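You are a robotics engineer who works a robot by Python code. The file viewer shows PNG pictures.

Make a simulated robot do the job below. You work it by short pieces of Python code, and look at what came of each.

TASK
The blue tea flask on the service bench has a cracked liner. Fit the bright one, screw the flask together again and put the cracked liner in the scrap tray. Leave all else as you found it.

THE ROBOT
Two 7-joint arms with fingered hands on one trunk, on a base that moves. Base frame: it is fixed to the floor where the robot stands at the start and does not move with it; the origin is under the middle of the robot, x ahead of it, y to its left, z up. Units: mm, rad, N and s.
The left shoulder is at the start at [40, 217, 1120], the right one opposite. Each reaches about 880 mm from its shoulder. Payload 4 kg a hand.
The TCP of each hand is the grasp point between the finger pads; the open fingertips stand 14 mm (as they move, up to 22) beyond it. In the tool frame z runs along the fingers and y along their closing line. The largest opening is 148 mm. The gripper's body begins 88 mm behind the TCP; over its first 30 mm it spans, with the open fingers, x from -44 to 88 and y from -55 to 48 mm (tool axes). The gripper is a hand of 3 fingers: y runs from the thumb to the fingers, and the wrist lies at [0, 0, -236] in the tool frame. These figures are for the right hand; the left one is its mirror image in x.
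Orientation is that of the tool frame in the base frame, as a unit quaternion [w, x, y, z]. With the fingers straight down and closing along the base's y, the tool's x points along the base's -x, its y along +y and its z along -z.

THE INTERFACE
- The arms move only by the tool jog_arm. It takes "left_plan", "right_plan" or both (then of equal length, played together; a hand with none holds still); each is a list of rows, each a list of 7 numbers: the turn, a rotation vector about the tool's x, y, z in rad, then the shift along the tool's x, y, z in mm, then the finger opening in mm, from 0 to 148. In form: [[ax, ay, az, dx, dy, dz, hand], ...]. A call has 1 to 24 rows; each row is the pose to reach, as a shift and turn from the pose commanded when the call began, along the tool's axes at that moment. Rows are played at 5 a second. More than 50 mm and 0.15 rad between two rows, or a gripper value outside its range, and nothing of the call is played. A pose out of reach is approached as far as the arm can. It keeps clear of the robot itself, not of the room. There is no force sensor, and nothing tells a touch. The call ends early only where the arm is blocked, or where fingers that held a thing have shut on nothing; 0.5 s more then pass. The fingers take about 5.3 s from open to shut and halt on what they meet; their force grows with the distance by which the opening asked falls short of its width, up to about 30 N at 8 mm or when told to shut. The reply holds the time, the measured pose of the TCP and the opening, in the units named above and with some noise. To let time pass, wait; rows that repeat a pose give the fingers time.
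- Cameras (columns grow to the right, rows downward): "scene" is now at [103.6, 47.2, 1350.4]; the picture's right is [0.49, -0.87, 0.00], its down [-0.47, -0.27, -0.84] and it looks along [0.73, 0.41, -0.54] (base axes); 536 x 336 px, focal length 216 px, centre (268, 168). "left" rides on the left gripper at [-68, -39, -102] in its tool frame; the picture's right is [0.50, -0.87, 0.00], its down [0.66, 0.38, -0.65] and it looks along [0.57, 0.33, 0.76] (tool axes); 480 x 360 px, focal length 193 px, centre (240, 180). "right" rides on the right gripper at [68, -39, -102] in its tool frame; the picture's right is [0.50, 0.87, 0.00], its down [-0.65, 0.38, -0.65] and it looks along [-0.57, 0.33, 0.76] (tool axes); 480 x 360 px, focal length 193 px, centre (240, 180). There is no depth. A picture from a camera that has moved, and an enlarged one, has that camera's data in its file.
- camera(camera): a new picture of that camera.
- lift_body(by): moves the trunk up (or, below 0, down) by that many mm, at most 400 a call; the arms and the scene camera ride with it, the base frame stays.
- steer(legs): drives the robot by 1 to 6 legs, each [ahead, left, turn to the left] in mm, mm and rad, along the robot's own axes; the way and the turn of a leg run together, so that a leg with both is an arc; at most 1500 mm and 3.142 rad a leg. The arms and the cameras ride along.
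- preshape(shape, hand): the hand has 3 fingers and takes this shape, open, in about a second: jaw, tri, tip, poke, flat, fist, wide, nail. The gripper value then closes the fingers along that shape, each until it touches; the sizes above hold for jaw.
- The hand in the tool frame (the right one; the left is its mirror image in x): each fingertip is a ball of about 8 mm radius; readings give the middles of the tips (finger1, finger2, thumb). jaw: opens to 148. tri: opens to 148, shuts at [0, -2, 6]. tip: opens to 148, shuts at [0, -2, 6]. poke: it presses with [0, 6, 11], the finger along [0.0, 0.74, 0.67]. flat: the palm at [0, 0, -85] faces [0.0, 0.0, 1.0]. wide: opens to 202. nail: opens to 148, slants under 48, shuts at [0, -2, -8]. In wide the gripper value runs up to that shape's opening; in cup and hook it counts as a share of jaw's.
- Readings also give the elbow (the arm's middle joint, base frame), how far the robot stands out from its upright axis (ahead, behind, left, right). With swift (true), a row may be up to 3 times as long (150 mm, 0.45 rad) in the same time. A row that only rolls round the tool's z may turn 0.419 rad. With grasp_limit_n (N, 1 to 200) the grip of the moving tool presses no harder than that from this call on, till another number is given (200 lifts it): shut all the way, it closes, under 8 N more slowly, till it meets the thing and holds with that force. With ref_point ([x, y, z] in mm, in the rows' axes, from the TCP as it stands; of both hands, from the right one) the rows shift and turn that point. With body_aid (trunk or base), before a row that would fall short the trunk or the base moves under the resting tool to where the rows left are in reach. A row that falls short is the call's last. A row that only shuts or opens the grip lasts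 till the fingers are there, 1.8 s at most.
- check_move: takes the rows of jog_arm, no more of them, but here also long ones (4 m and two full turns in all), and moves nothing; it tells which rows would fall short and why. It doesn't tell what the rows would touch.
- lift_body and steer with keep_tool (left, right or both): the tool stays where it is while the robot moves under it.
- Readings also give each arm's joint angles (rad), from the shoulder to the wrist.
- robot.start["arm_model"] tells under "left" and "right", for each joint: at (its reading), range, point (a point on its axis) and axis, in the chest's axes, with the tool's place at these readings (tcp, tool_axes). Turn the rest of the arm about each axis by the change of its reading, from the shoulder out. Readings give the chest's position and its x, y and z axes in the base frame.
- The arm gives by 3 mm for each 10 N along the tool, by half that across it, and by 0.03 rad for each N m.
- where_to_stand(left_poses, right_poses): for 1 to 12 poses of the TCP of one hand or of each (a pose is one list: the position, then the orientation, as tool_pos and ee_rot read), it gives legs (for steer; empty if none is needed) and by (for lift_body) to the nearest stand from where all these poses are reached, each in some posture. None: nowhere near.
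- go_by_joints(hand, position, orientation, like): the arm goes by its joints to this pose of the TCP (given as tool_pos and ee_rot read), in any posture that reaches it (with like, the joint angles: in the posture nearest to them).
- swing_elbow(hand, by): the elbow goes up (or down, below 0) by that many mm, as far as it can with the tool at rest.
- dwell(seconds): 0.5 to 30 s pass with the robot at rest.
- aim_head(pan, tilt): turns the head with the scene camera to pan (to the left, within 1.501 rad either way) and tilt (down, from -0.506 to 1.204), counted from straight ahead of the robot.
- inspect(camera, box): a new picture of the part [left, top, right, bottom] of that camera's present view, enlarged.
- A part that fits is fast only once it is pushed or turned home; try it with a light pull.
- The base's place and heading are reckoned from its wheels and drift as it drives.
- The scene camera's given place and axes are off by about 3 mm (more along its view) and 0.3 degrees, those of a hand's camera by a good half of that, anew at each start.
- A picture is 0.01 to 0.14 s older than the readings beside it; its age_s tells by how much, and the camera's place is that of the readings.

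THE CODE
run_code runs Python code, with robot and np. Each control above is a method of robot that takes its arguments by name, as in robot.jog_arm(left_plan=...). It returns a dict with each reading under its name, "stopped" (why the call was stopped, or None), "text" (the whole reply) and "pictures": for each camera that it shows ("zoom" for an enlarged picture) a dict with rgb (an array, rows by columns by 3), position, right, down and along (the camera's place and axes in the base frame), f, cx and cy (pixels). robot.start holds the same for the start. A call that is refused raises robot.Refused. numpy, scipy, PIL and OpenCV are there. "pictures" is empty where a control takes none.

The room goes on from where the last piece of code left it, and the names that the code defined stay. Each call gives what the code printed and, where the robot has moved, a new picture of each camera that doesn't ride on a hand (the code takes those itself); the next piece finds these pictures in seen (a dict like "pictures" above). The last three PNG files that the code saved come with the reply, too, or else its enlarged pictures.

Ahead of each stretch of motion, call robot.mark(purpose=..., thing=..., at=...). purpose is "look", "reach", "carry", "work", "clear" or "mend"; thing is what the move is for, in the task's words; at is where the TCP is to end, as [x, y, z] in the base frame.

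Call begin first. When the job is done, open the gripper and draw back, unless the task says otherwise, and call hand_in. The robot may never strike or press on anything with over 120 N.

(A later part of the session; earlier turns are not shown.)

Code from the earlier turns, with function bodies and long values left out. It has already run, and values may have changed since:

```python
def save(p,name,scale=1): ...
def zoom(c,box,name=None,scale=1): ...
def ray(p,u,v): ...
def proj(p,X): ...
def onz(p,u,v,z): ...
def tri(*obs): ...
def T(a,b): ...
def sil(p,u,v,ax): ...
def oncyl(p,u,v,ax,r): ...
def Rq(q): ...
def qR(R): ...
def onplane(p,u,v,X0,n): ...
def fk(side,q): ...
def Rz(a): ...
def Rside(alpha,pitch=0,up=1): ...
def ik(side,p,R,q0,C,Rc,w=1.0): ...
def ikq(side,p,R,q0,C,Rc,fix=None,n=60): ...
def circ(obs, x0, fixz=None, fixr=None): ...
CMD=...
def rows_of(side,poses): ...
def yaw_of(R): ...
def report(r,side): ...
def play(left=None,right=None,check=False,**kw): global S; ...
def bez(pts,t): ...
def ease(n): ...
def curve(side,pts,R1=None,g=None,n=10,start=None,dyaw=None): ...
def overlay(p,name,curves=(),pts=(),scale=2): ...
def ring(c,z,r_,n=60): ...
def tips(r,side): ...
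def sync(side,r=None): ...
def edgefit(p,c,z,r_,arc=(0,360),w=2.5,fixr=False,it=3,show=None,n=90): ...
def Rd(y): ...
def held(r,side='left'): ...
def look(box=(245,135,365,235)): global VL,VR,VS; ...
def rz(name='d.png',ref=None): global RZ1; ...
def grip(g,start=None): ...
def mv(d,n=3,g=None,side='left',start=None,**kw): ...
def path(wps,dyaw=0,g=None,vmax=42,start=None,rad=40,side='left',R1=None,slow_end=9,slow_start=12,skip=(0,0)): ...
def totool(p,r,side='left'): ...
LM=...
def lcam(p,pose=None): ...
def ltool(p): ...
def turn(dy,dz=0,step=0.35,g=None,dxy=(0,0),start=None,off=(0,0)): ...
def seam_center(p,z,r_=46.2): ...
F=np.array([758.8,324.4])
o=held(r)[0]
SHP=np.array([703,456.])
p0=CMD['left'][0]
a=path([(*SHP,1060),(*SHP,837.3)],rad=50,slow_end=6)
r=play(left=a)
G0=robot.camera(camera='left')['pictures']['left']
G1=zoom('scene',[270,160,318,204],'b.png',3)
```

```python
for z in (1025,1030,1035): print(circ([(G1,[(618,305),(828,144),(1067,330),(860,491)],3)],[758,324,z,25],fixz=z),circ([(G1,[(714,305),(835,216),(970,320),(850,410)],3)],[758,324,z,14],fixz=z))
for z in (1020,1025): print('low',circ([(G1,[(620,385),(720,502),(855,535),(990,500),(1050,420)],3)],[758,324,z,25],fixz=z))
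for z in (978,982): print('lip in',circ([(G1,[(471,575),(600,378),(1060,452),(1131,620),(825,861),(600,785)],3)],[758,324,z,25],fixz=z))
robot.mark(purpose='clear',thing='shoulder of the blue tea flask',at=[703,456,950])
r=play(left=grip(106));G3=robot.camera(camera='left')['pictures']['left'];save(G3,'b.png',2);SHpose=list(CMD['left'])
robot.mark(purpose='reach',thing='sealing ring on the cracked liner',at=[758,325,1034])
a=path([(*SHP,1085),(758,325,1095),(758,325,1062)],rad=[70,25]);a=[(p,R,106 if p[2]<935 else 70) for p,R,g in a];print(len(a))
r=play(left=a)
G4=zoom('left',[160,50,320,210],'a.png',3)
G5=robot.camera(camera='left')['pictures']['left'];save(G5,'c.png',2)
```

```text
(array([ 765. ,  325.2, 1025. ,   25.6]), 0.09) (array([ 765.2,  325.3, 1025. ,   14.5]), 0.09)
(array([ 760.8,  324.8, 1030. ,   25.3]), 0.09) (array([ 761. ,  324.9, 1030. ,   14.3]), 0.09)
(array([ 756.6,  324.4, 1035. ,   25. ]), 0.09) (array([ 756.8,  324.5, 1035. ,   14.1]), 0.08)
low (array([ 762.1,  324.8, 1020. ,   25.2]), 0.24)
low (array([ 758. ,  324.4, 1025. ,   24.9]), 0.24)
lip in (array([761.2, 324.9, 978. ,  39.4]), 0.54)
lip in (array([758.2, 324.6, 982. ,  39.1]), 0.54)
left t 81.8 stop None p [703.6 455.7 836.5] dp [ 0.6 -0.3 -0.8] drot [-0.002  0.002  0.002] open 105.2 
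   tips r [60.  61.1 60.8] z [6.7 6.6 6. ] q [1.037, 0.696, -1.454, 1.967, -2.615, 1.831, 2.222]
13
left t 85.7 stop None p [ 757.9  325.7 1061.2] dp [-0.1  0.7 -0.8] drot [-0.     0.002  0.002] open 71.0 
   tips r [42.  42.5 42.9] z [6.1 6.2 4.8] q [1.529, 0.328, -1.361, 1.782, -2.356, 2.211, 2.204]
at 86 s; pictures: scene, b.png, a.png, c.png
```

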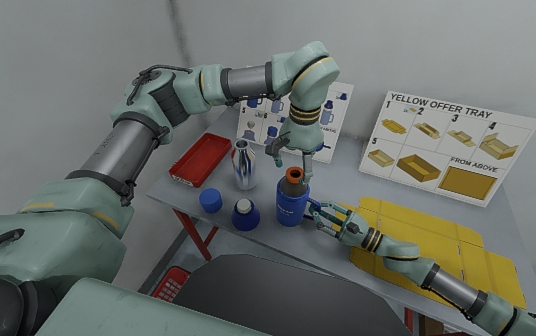

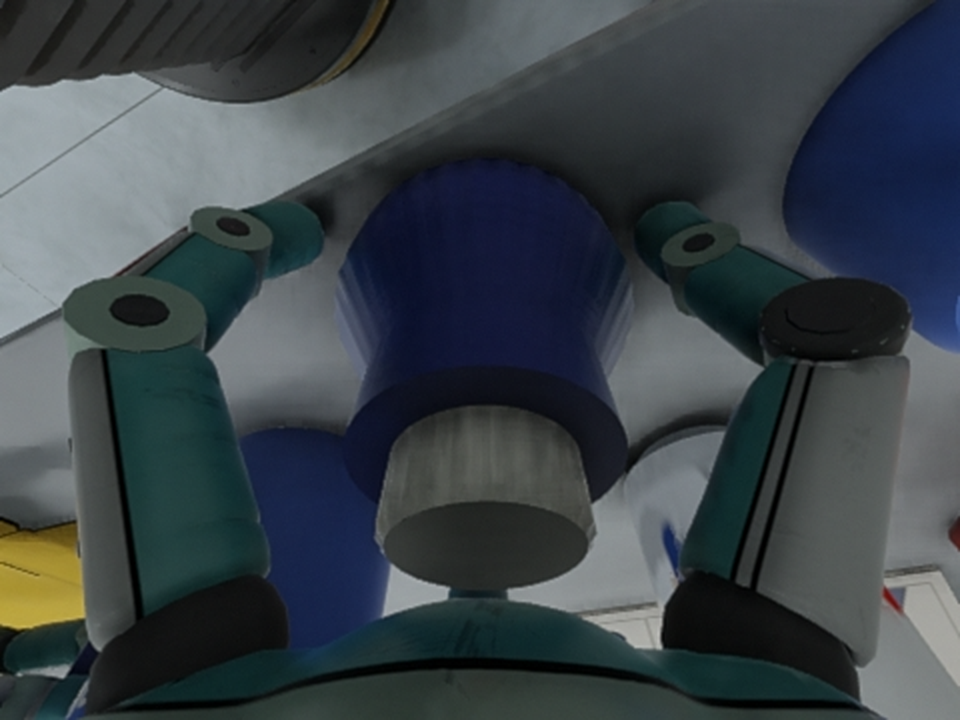

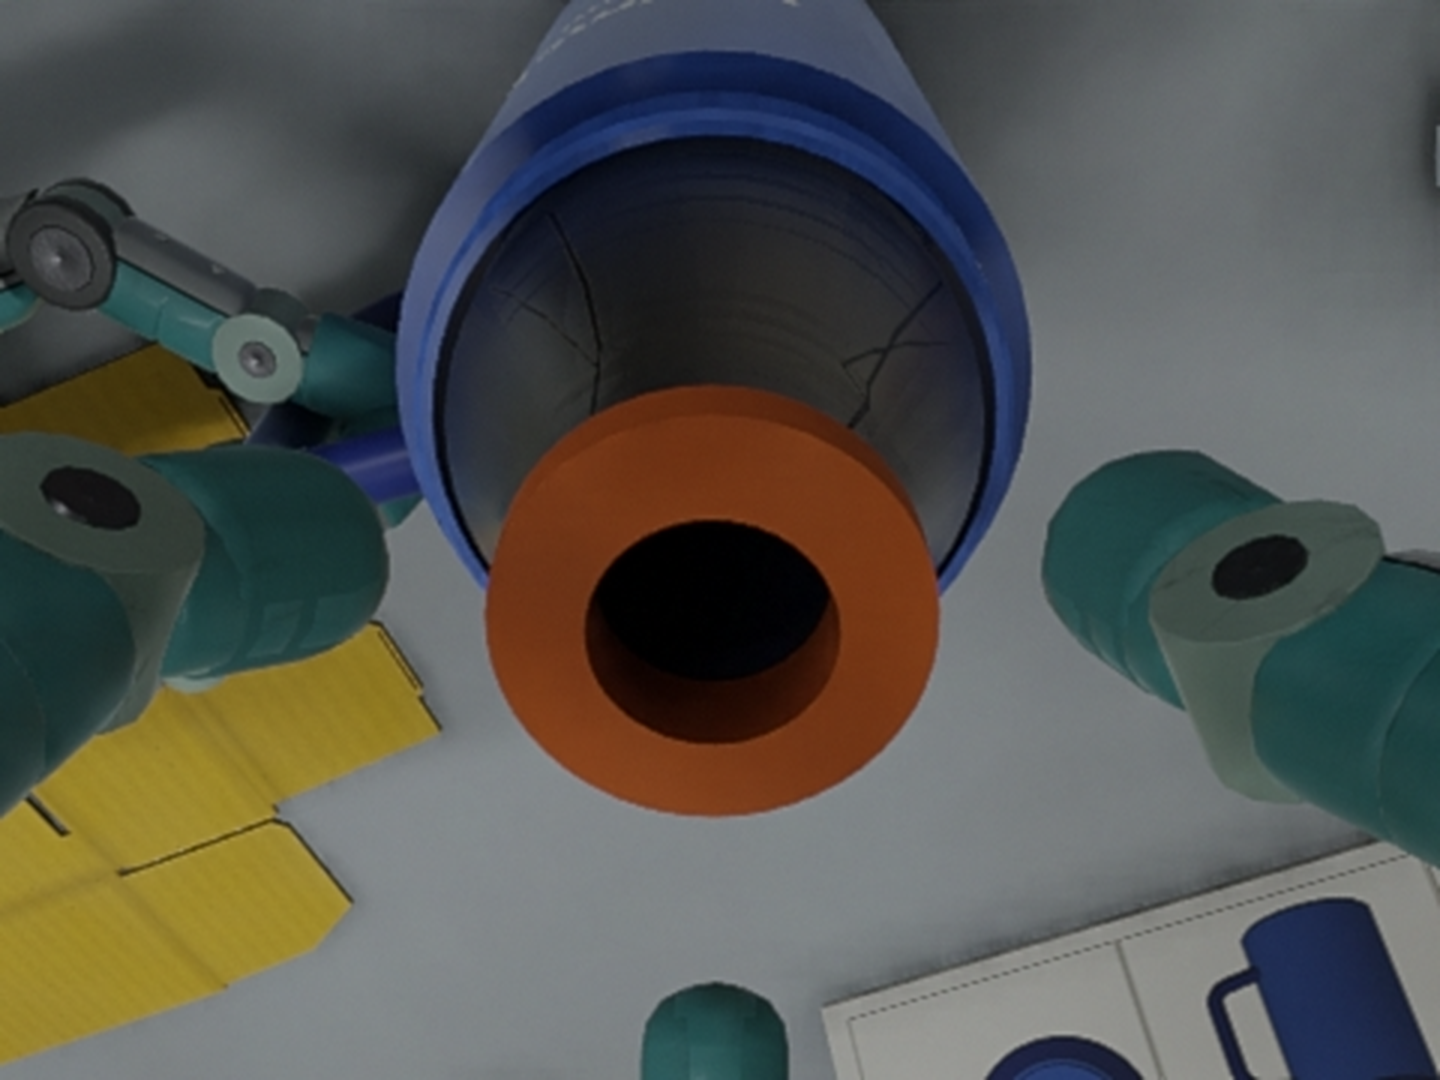

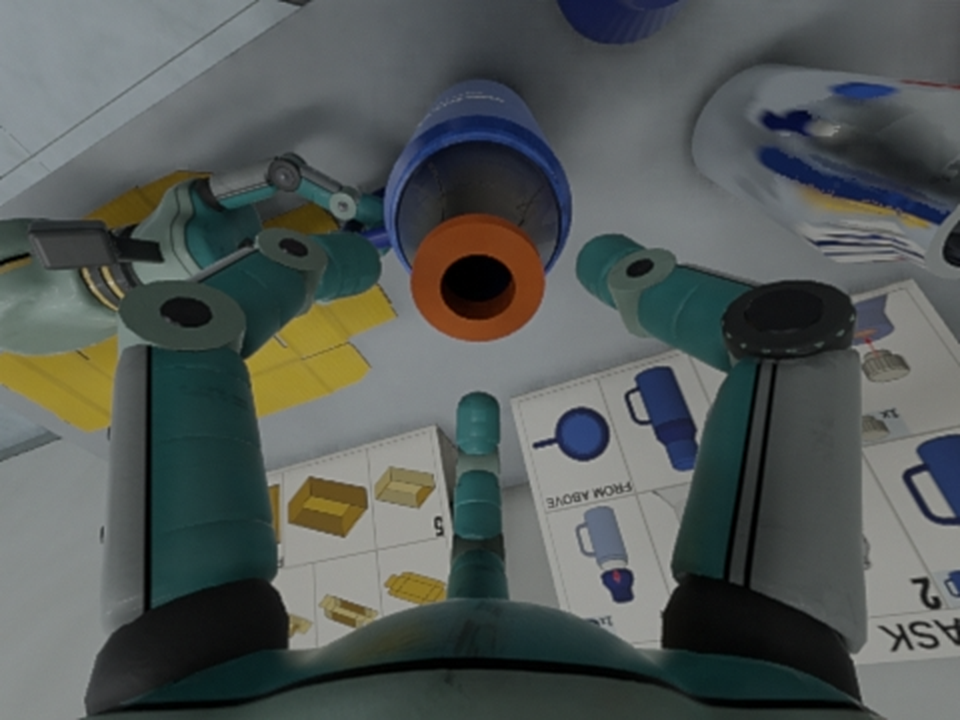

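```python
e=lcam(G4)
for z in (1030,1032,1034):
    print(z,edgefit(e,(758,324.5),z,14.1,w=2),edgefit(e,(758,324.5),z,25,w=2,arc=(-120,60)),edgefit(G1,(760.8-(z-1030)*.84,324.7),z,14.2,w=1.5))
for z in (1023,1025,1027): print('low',z,edgefit(e,(758,324.5),z,25,w=2,arc=(100,200),fixr=True))
for z in (1018,1020): print('spigot low',z,circ([(e,[(600,600),(640,657),(712,681),(790,655),(826,605)],3)],[758,324,z,14],fixz=z,fixr=14.1))
for z in (979,982): print('lip',z,circ([(e,[(433,400),(715,134),(996,400),(520,207),(910,207),(470,540),(960,545)],3)],[758,324,z,39],fixz=z))
for p_ in (G0,G3):
    t=ltool(p_);print(edgefit(t,(0,-2),-71.5 if p_ is G0 else -69,18.8,w=2))
print(circ([(ltool(G3),[(385,545),(486,501),(588,545),(486,589)],2)],[0,0,-70,18.8],fixr=18.8),circ([(ltool(G0),[(382,560),(487,520),(593,562),(440,594),(535,595)],2)],[0,0,-70,18.8],fixr=18.8))
print(circ([(ltool(G3),[(345,445),(485,366),(628,445),(380,500),(595,500)],2)],[0,0,-50,30.7],fixr=30.7))
G6=zoom('left',[400,80,480,160],'a.png',2)
```

```text
1030 (array([760.73, 322.76]), 14.98, 1.0) (array([760.11, 323.14]), 26.72, 0.99) (array([760.81, 324.89]), 14.29, 1.0)
1032 (array([759.71, 323.35]), 14.75, 1.0) (array([759.63, 323.38]), 26.14, 1.0) (array([759.12, 324.73]), 14.22, 1.0)
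1034 (array([758.69, 323.94]), 14.53, 1.0) (array([758.6 , 323.98]), 25.75, 1.0) (array([757.44, 324.57]), 14.15, 1.0)
low 1023 (array([758.64, 323.87]), 25.0, 1.0)
low 1025 (array([758.02, 324.22]), 25.0, 1.0)
low 1027 (array([757.43, 324.59]), 25.0, 1.0)
spigot low 1018 (array([ 760.1,  323.2, 1018. ,   14.1]), 0.29)
spigot low 1020 (array([ 759. ,  323.9, 1020. ,   14.1]), 0.14)
lip 979 (array([758.9, 324. , 979. ,  40.7]), 0.29)
lip 982 (array([757.8, 324.6, 982. ,  40. ]), 0.29)
(array([ 1.35, -1.22]), 21.41, 0.53)
(array([ 1.24, -3.1 ]), 19.21, 0.32)
(array([  0.3,  -1.5, -70.7,  18.8]), 0.07) (array([ -48.7,  -46.9, -102. ,   18.8]), 0.0)
(array([  0.6,  -1.8, -52. ,  30.7]), 0.54)
at 86 s; pictures: a.png
```

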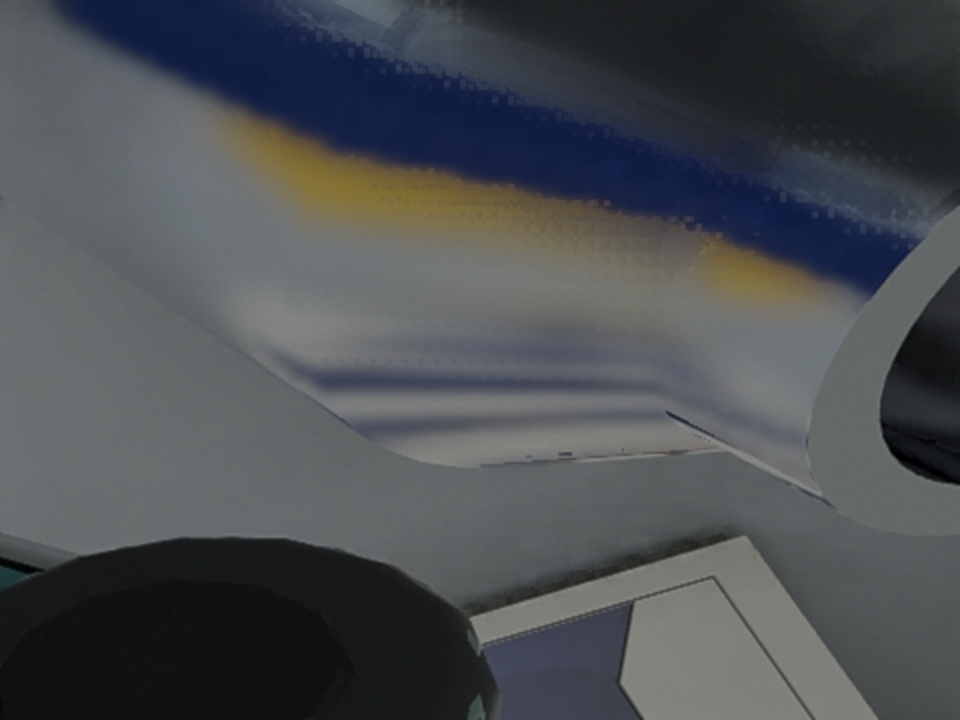

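```python
LM['position']=np.array([-65.3,-37.9,-99.2])
F=np.array([757.8,324.5])
a=path([(*F,1035)],g=62);a+=grip(42,a[-1])
r=play(left=a,grasp_limit_n=10);print(held(r))
RZ0=zoom('right',[200,0,380,110]);K0=zoom('left',[160,70,320,210])
robot.mark(purpose='carry',thing='sealing ring',at=[838,506,1029])
if not r['stopped'] and 44<r['left_opening']<54:
    r=play(left=mv([0,0,14],3));print(held(r))
look((250,135,340,215));rz();K1=zoom('left',[160,70,320,210],'e.png',2)
```

```text
left t 87.7 stop None p [ 758.2  323.2 1036.2] dp [ 0.4 -1.3  1.2] drot [-0.     0.002  0.002] open 45.1 
   tips r [30.3 30.3 30.3] z [5.2 5.2 6.5] q [1.478, 0.328, -1.379, 1.787, -2.386, 2.173, 2.224]
(array([0., 0.]), np.float64(22.3), array([ 758.2,  323.2, 1030.6]))
left t 88.9 stop None p [ 759.9  325.7 1049.1] dp [2.1 1.2 0.1] drot [-0.     0.002  0.002] open 44.6 
   tips r [30.3 30.3 30.3] z [5.2 5.2 6.5] q [1.504, 0.328, -1.372, 1.782, -2.368, 2.19, 2.213]
(array([0., 0.]), np.float64(22.3), array([ 759.9,  325.7, 1043.5]))
at 89 s; pictures: scene, c.png, d.png, e.png
```

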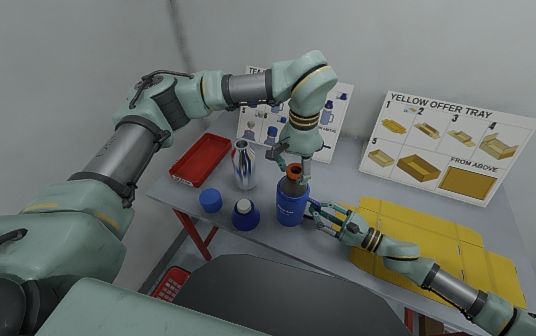

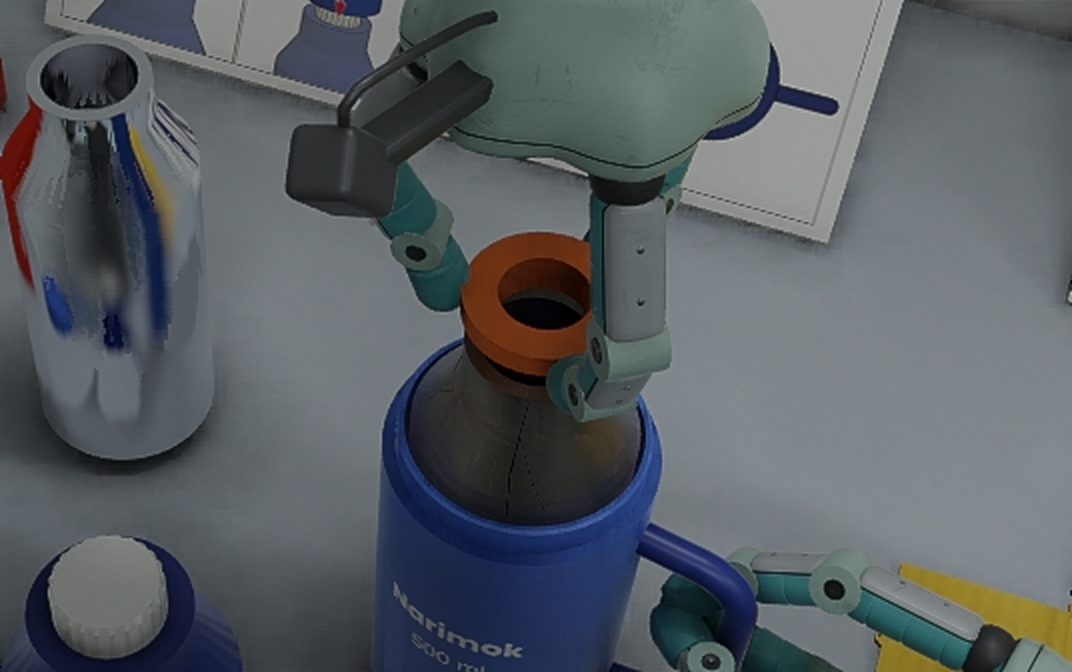

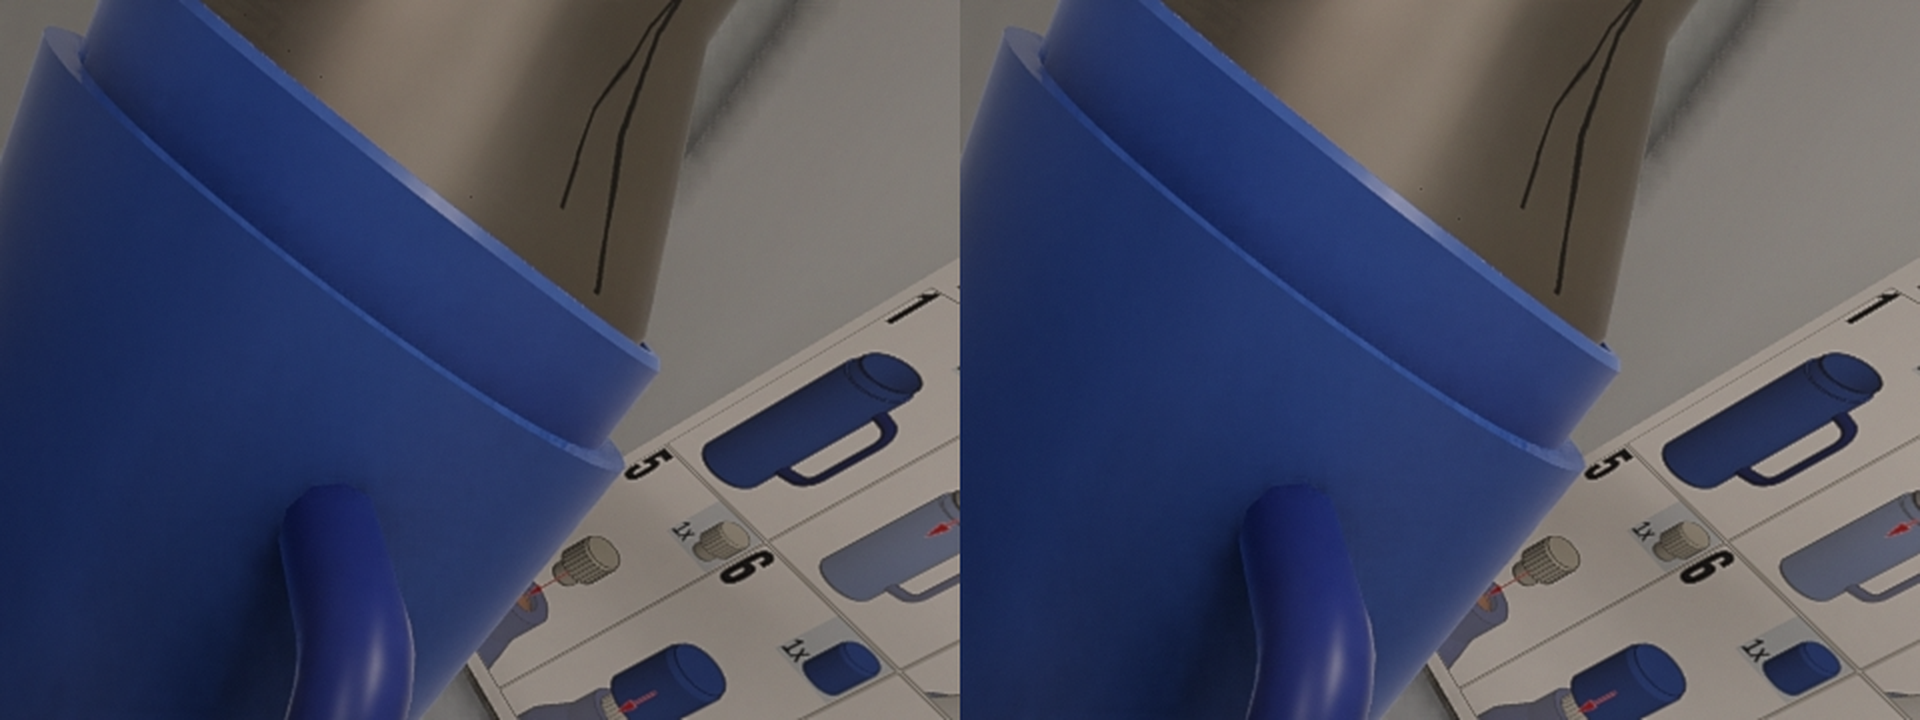

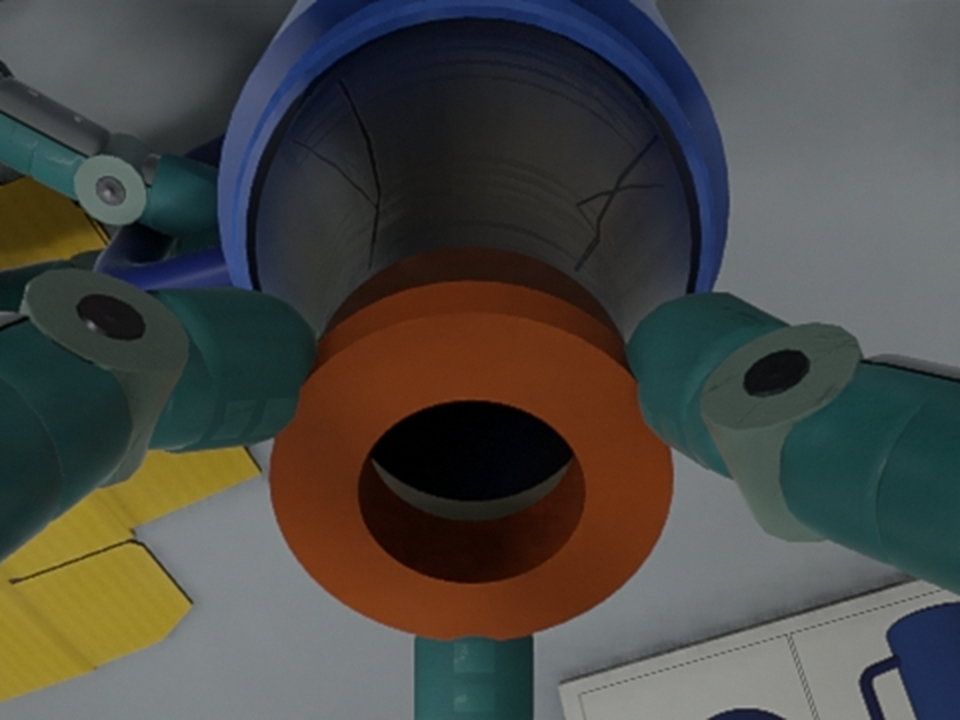

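```python
NL=np.array([838.3,506.5])
t=ltool(K1);print('ring in tool',circ([(t,[(358,490),(471,400),(585,490),(471,583)],2)],[0,0,2,14.2],fixr=14.2))
a=path([(*F,1070),(*NL,1070),(*NL,1049)],rad=20);print(len(a))
r=play(left=a);print(held(r))
K2=zoom('left',[160,70,320,210],'a.png',3)
K3=zoom('scene',[218,115,274,165],'b.png',2)
K4=zoom('scene',[270,160,318,204],'c.png',2)
```

```text
ring in tool (array([-1. ,  0.4,  0.3, 14.2]), 0.03)
9
left t 91.3 stop None p [ 838.1  506.1 1049.2] dp [-0.2 -0.4  0.2] drot [-0.     0.002  0.002] open 44.6 
   tips r [30.3 30.3 30.3] z [5.2 5.2 6.5] q [1.569, 0.648, -1.452, 1.541, -2.283, 2.077, 1.726]
(array([0., 0.]), np.float64(22.3), array([ 838.1,  506.1, 1043.6]))
at 91 s; pictures: scene, a.png, b.png, c.png
```

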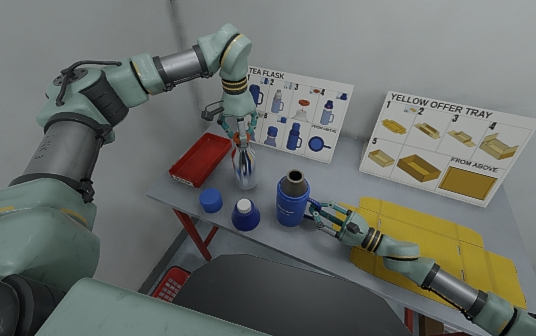

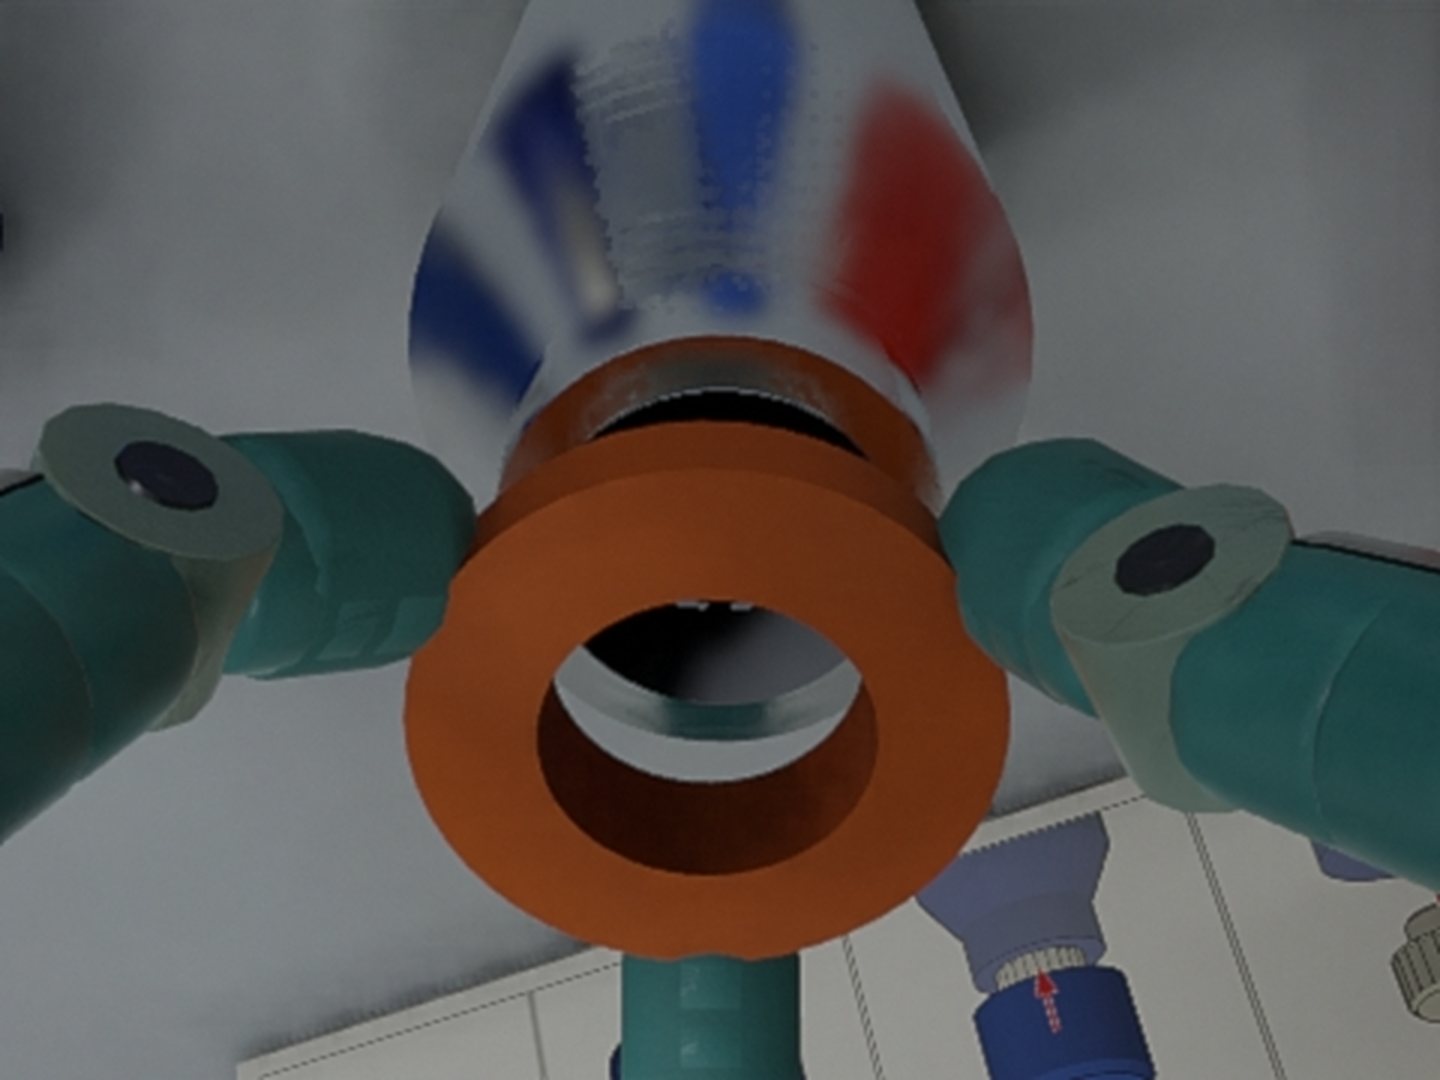

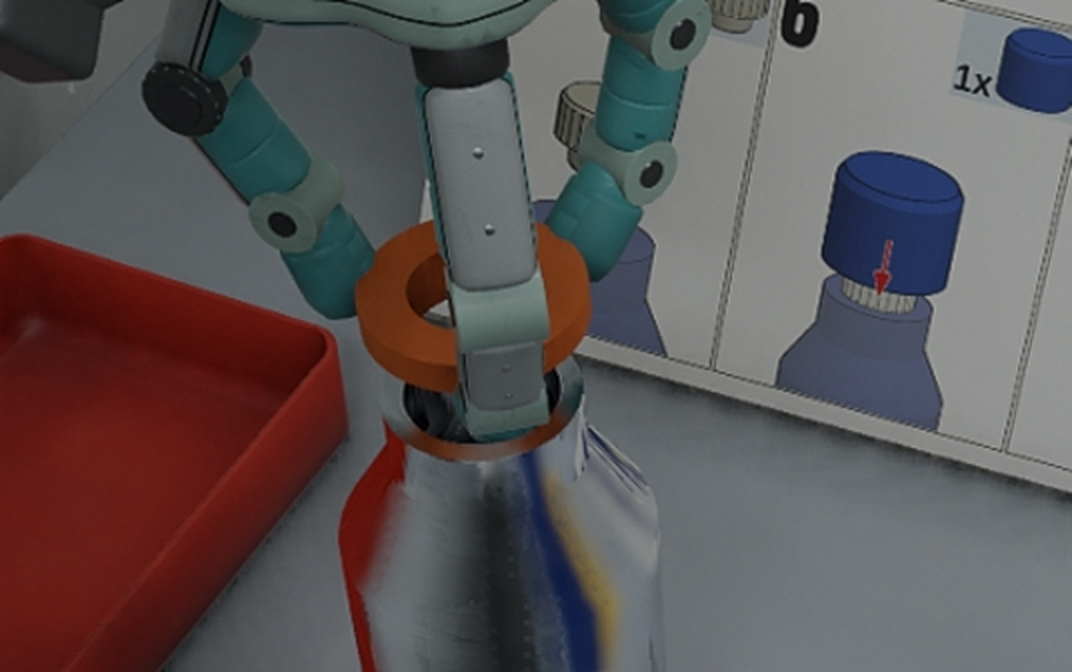

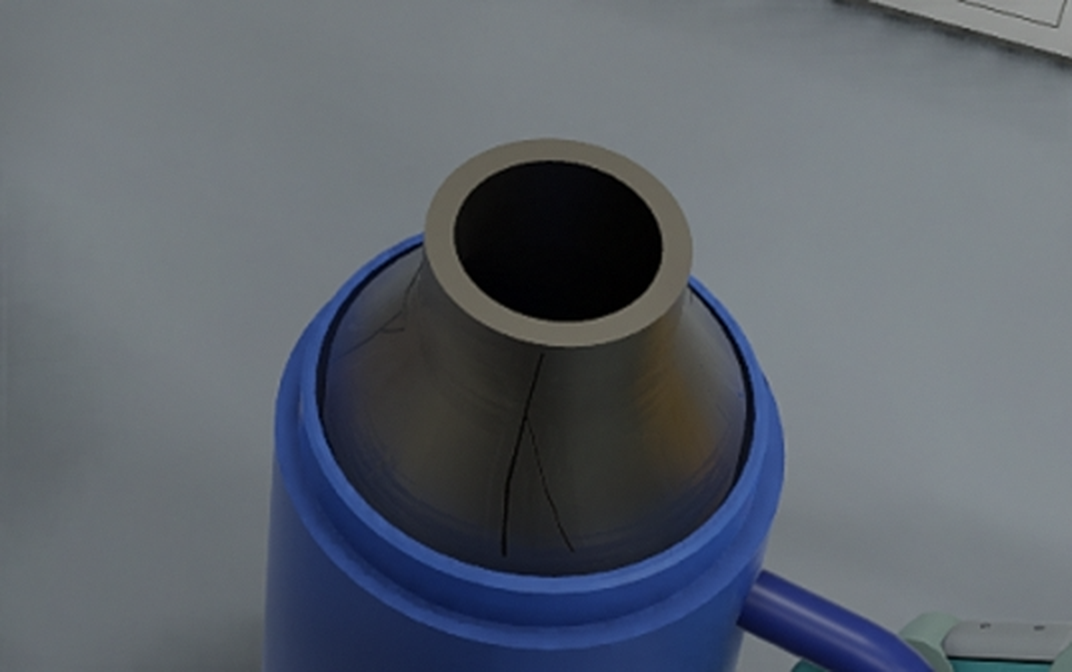

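```python
t=ltool(K2)
print('old liner',edgefit(K4,(758,324.5),1025,17.5,w=1.5),edgefit(K4,(758,324.5),1025,22.4,w=1.5))
print('ring',circ([(t,[(537,735),(707,600),(878,735),(707,875)],3)],[0,0,2,14.2],fixr=14.2))
inn=[(592,440),(650,402),(720,389),(800,404),(864,455),(583,647),(640,688),(720,705),(790,692),(846,658)]
out=[(530,425),(620,357),(720,334),(820,356),(910,425),(556,682),(630,726),(720,742),(800,730),(860,700)]
for rr_ in (17.4,17.7): print('mouth',circ([(t,inn,3)],[0,0,30,17.6],fixr=rr_))
print('outer',circ([(t,out,3)],[0,0,30,22.4],fixr=22.4))
t1=ltool(K1)
print('old at +14',circ([(t1,[(335,312),(400,260),(472,246),(550,262),(610,312),(375,472),(420,510),(472,521),(525,510),(570,474)],2)],[0,0,24,22.4],fixr=22.4))
print('ring low',circ([(t,[(480,520),(580,447),(707,421),(840,448),(935,520)],3)],[0,0,8,25.2],fixz=8.3,fixr=25.2))
```

```text
old liner (array([758.38, 324.42]), 17.64, 1.0) (array([758.34, 324.4 ]), 22.69, 0.99)
ring (array([-1.1,  0.4,  0.1, 14.2]), 0.03)
mouth (array([-1.2, -1. , 29.8, 17.4]), 0.15)
mouth (array([-0.1, -0.3, 32. , 17.7]), 0.16)
outer (array([-1.2, -0.9, 29.9, 22.4]), 0.12)
old at +14 (array([-0.5,  0.7, 26.4, 22.4]), 1.69)
ring low (array([-0.8,  0.5,  8.3, 25.2]), 0.3)
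at 91 s; pictures: none, as the robot has not moved
```

```python
p0,R0,_=CMD['left'];d=R0@np.array([0.6,-0.9,0])
a=path([p0+d+[0,0,-9],p0+d+[0,0,-24]],rad=4,vmax=7,slow_end=3);print(len(a))
r=play(left=a);print(held(r))
K5=zoom('left',[160,70,320,210],'a.png',3)
K6=zoom('scene',[218,120,274,170],'b.png',2)
```

```text
4
left t 92.5 stop None p [ 840.   507.5 1026.6] dp [1.1 0.1 1.6] drot [-0.002 -0.     0.002] open 44.6 
   tips r [30.3 30.3 30.3] z [5.2 5.2 6.5] q [1.52, 0.648, -1.45, 1.539, -2.297, 2.035, 1.744]
(array([0., 0.]), np.float64(22.3), array([ 840. ,  507.5, 1021. ]))
at 92 s; pictures: scene, a.png, b.png
```

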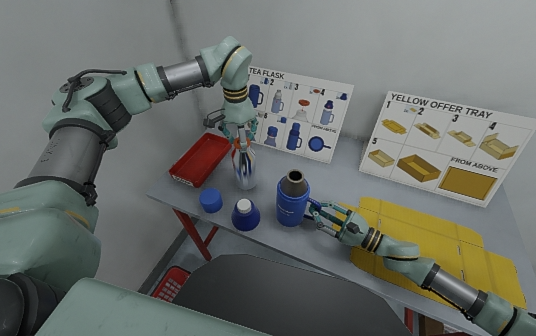

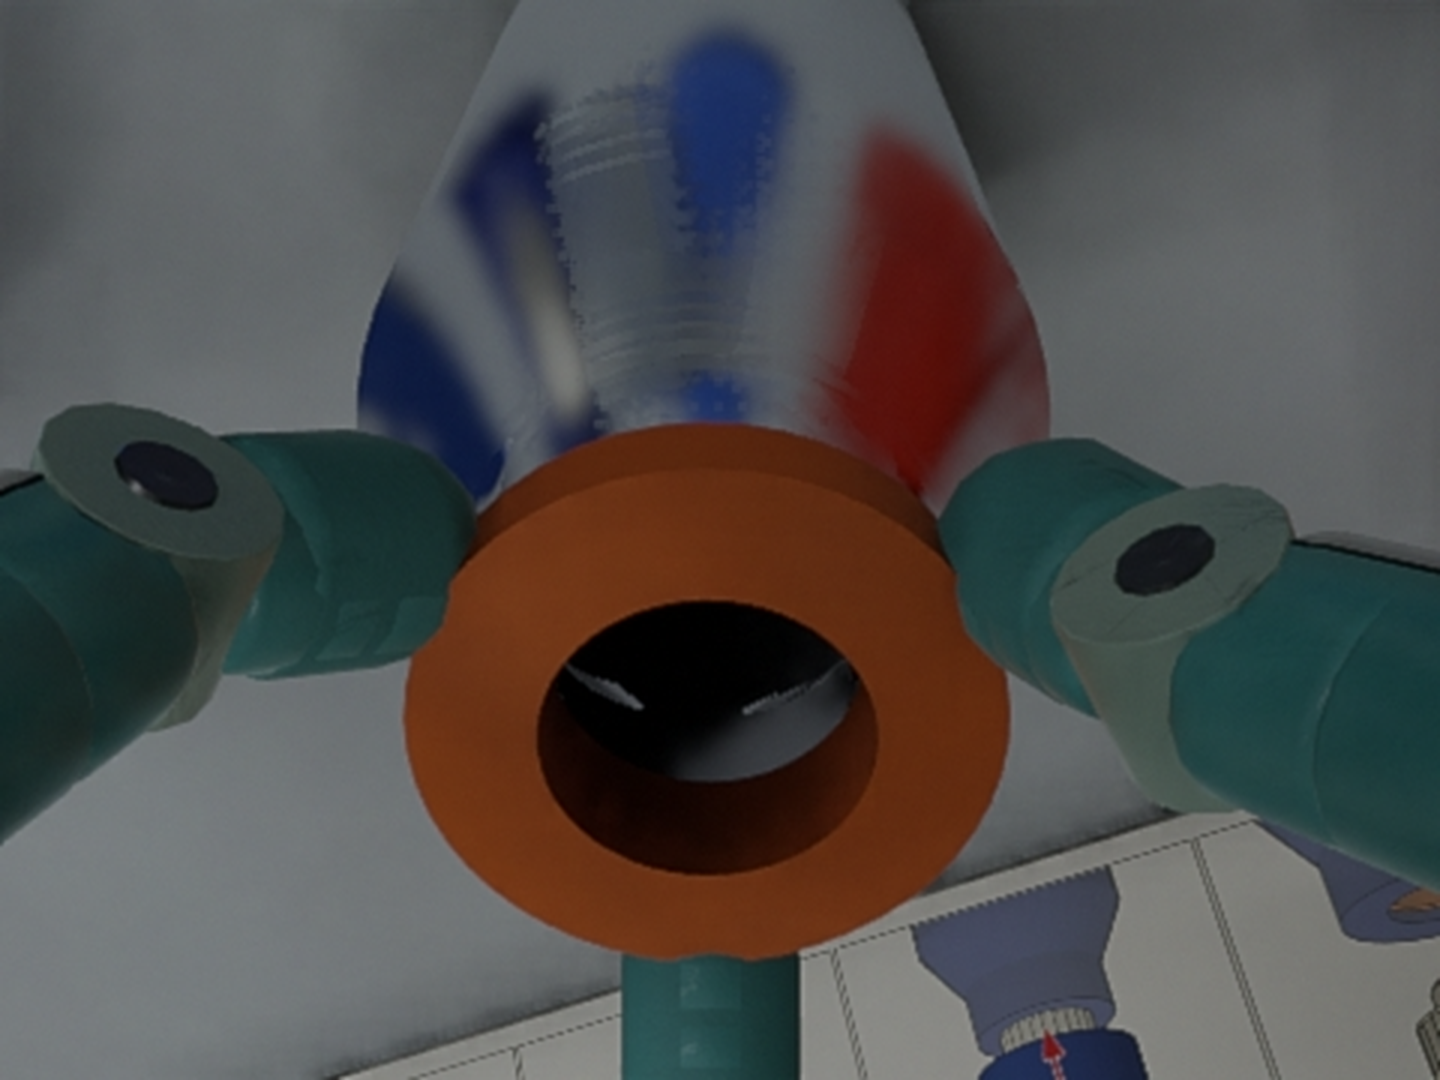

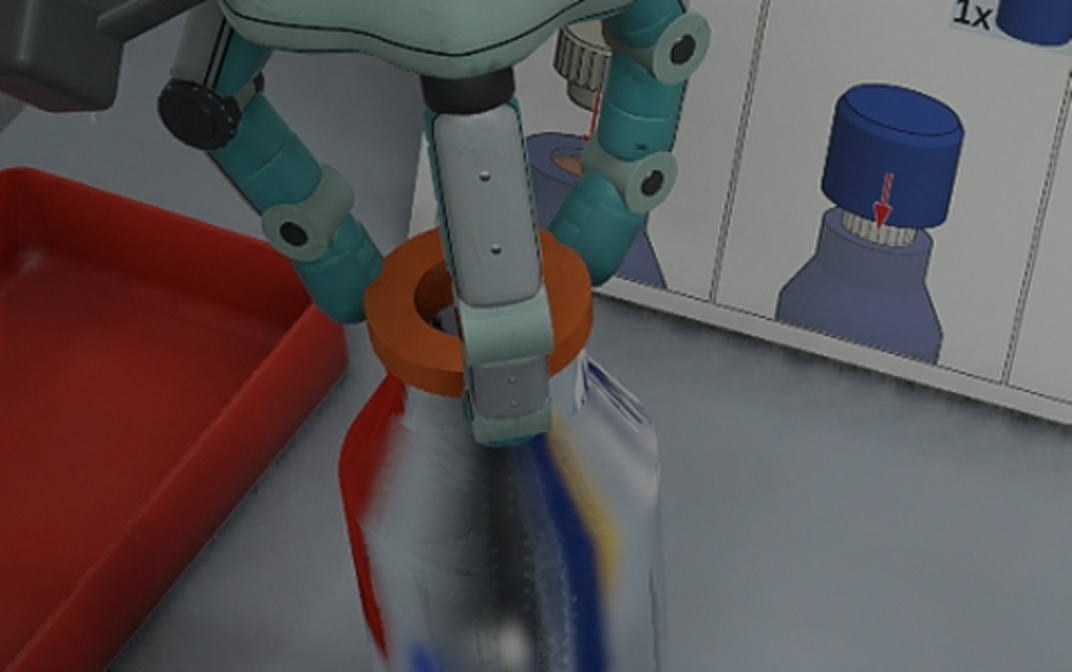

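```python
robot.mark(purpose='work',thing='sealing ring (press home)',at=[839,507,1023])
a=mv([0,0,-2.2],2);a+=grip(62,a[-1])
r=play(left=a);K7=zoom('left',[160,70,320,210],'a.png',2);K7pose=list(CMD['left'])
robot.mark(purpose='reach',thing='cracked liner',at=[758,324.5,1018])
p0=CMD['left'][0];F=np.array([758.2,324.5])
a=path([(p0[0],p0[1],1072),(*F,1072),(*F,1018)],rad=22,g=66);print(len(a));a+=grip(36,a[-1])
r=play(left=a,grasp_limit_n=12);print(held(r))
K8=zoom('left',[160,70,320,210],'b.png',2)
K9=zoom('scene',[222,125,322,205],'c.png',3)
```

```text
left t 94.8 stop None p [ 838.5  506.4 1023.1] dp [-0.4 -1.   0.3] drot [-0.002  0.002  0.002] open 62.7 
   tips r [38.6 38.7 39.4] z [5.8 6.2 6.4] q [1.513, 0.648, -1.45, 1.543, -2.299, 2.03, 1.751]
11
left t 98.9 stop None p [ 757.6  324.2 1018.8] dp [-0.6 -0.3  0.8] drot [-0.     0.002  0.002] open 43.2 
   tips r [27.3 27.4 27.2] z [4.7 4.5 4.8] q [1.452, 0.33, -1.395, 1.791, -2.396, 2.145, 2.239]
(array([0. , 0.1]), np.float64(19.3), array([ 757.6,  324.1, 1014.1]))
at 99 s; pictures: scene, a.png, b.png, c.png
```

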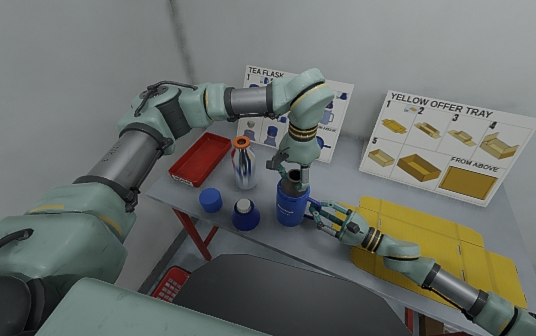

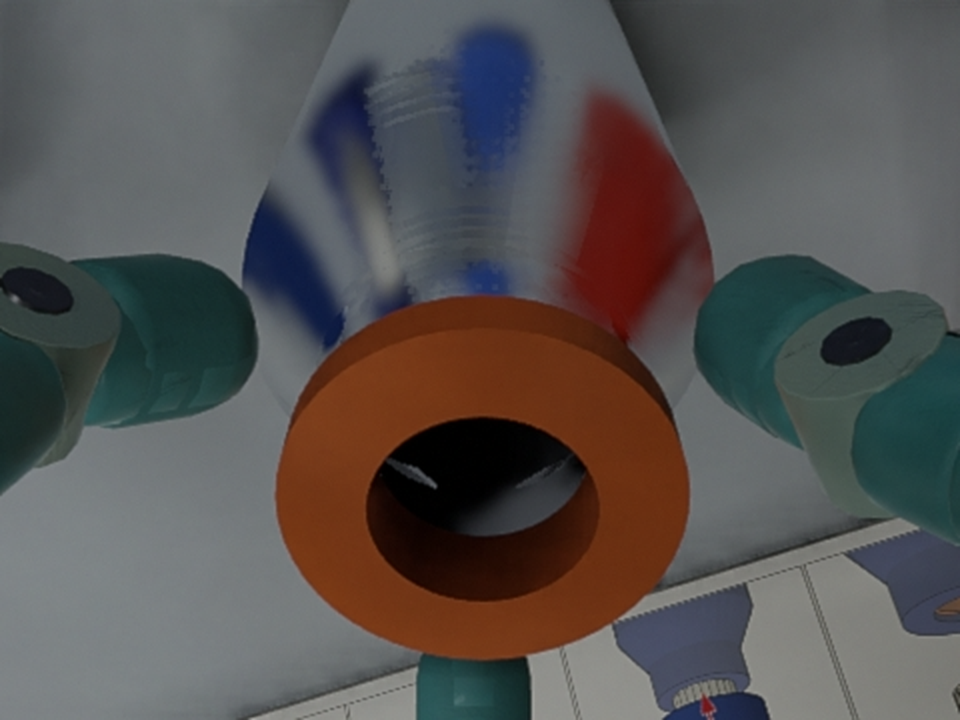

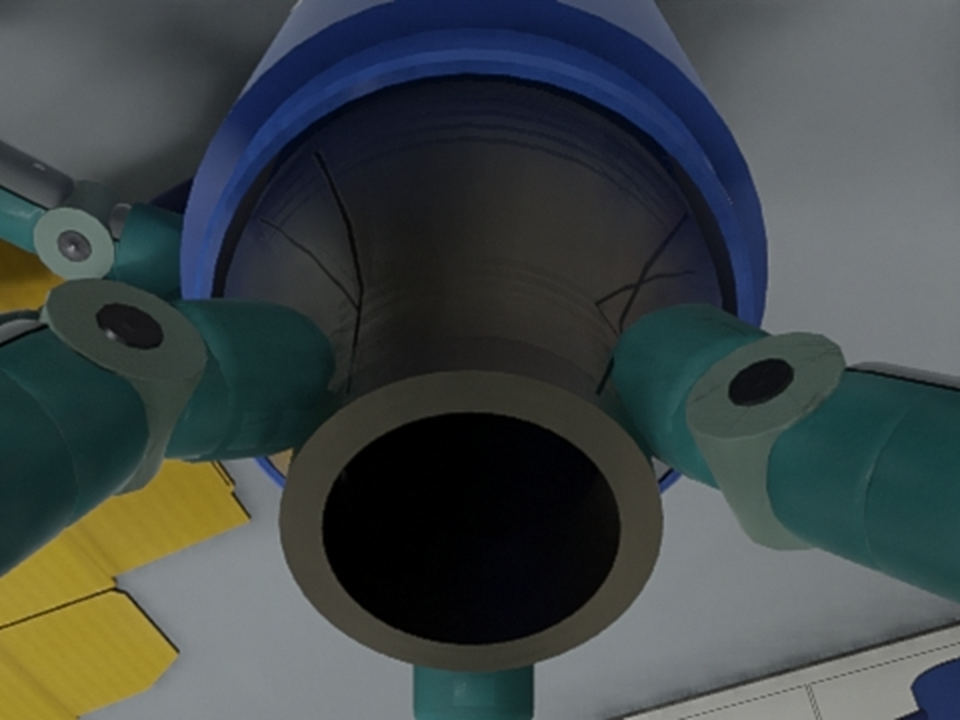

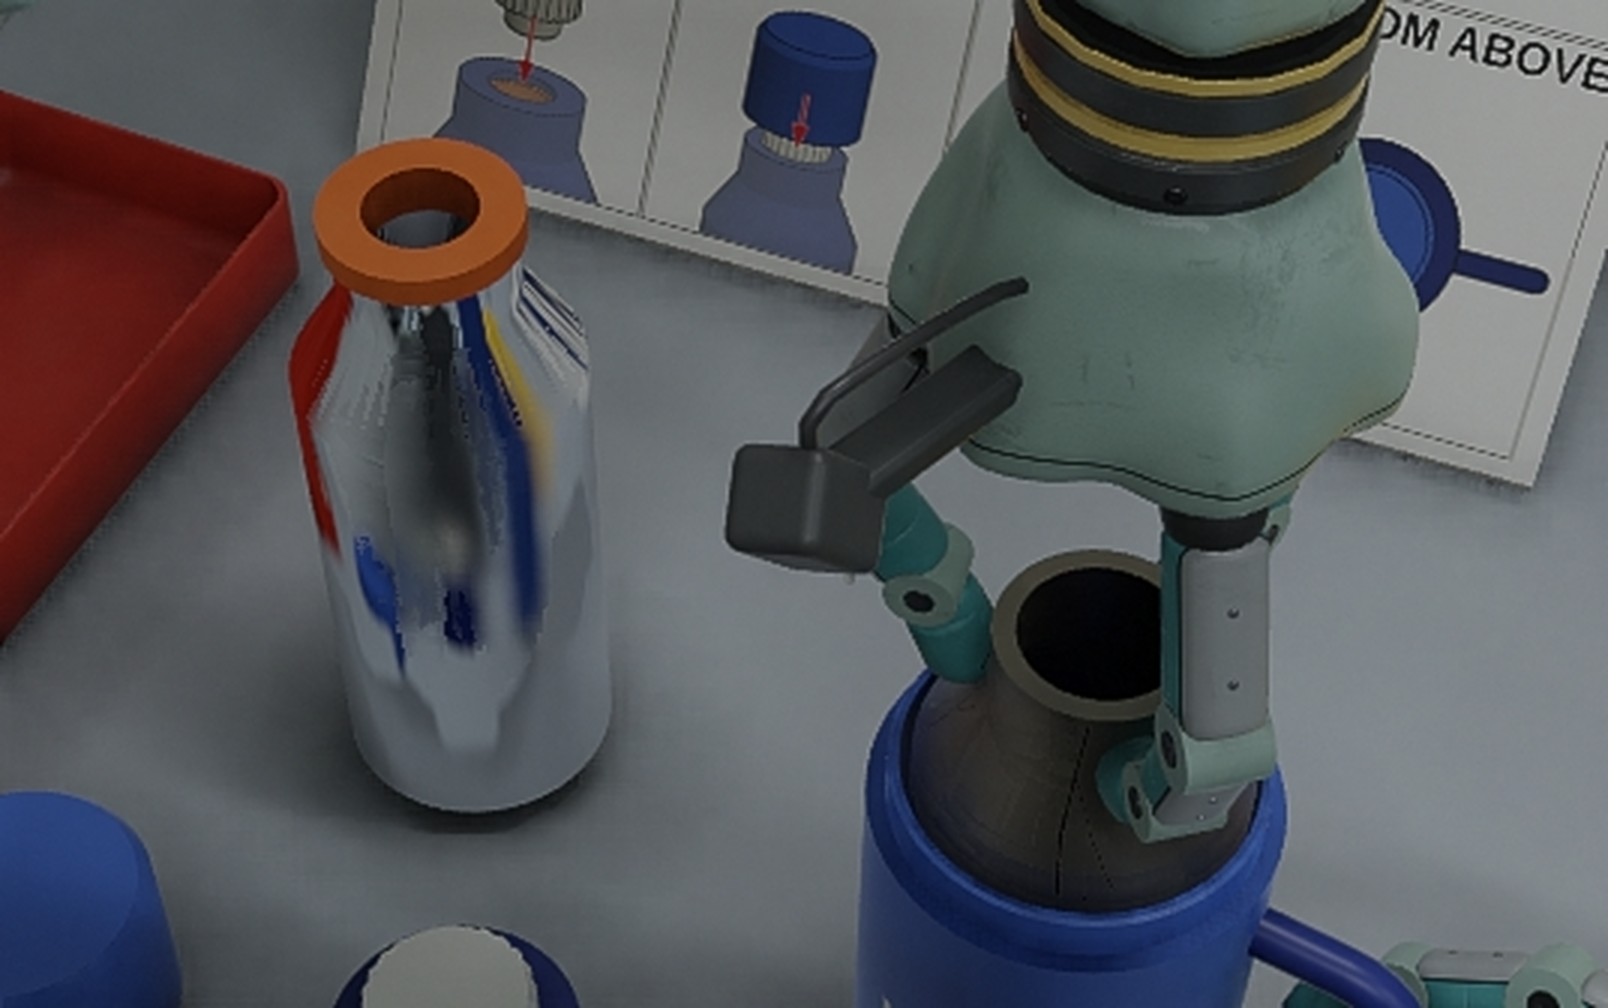

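```python
OL=np.array([888,388.])
print('ring on new',circ([(lcam(K7,K7pose),[(366,508),(483,417),(599,508),(483,601)],2)],[838,507,1025,14.2],fixr=14.2))
print('old in tool',circ([(ltool(K8),[(322,527),(471,412),(621,527),(471,644)],2)],[0,0,-7,17.6],fixr=17.64))
robot.mark(purpose='carry',thing='cracked liner',at=[888,388,1011])
a=path([(*F,1200),(*OL,1200),(*OL,1011)],rad=[18,40]);play(left=a[:24],check=True)
r=play(left=mv([0,0,30],4));print(held(r))
look((245,125,345,235));rz()
```

```text
ring on new (array([ 838.5,  508.2, 1026.2,   14.2]), 0.02)
old in tool (array([-1.2,  0.3, -8.1, 17.6]), 0.02)
every row is in reach
left fingertips at the last pose, as now bent (base frame): [[864.0, 374.0, 1006.0], [912.0, 374.0, 1006.0], [888.0, 415.0, 1006.0]]
left t 100.8 stop None p [ 758.1  324.3 1049.4] dp [-0.1 -0.2  1.4] drot [-0.     0.002  0.002] open 43.0 
   tips r [27.3 26.2 27.2] z [4.7 4.4 4.8] q [1.513, 0.328, -1.377, 1.784, -2.356, 2.183, 2.22]
(array([-0.7, -0.3]), np.float64(18.9), array([ 757.4,  324.6, 1044.8]))
at 101 s; pictures: scene, b.png, c.png, d.png
```

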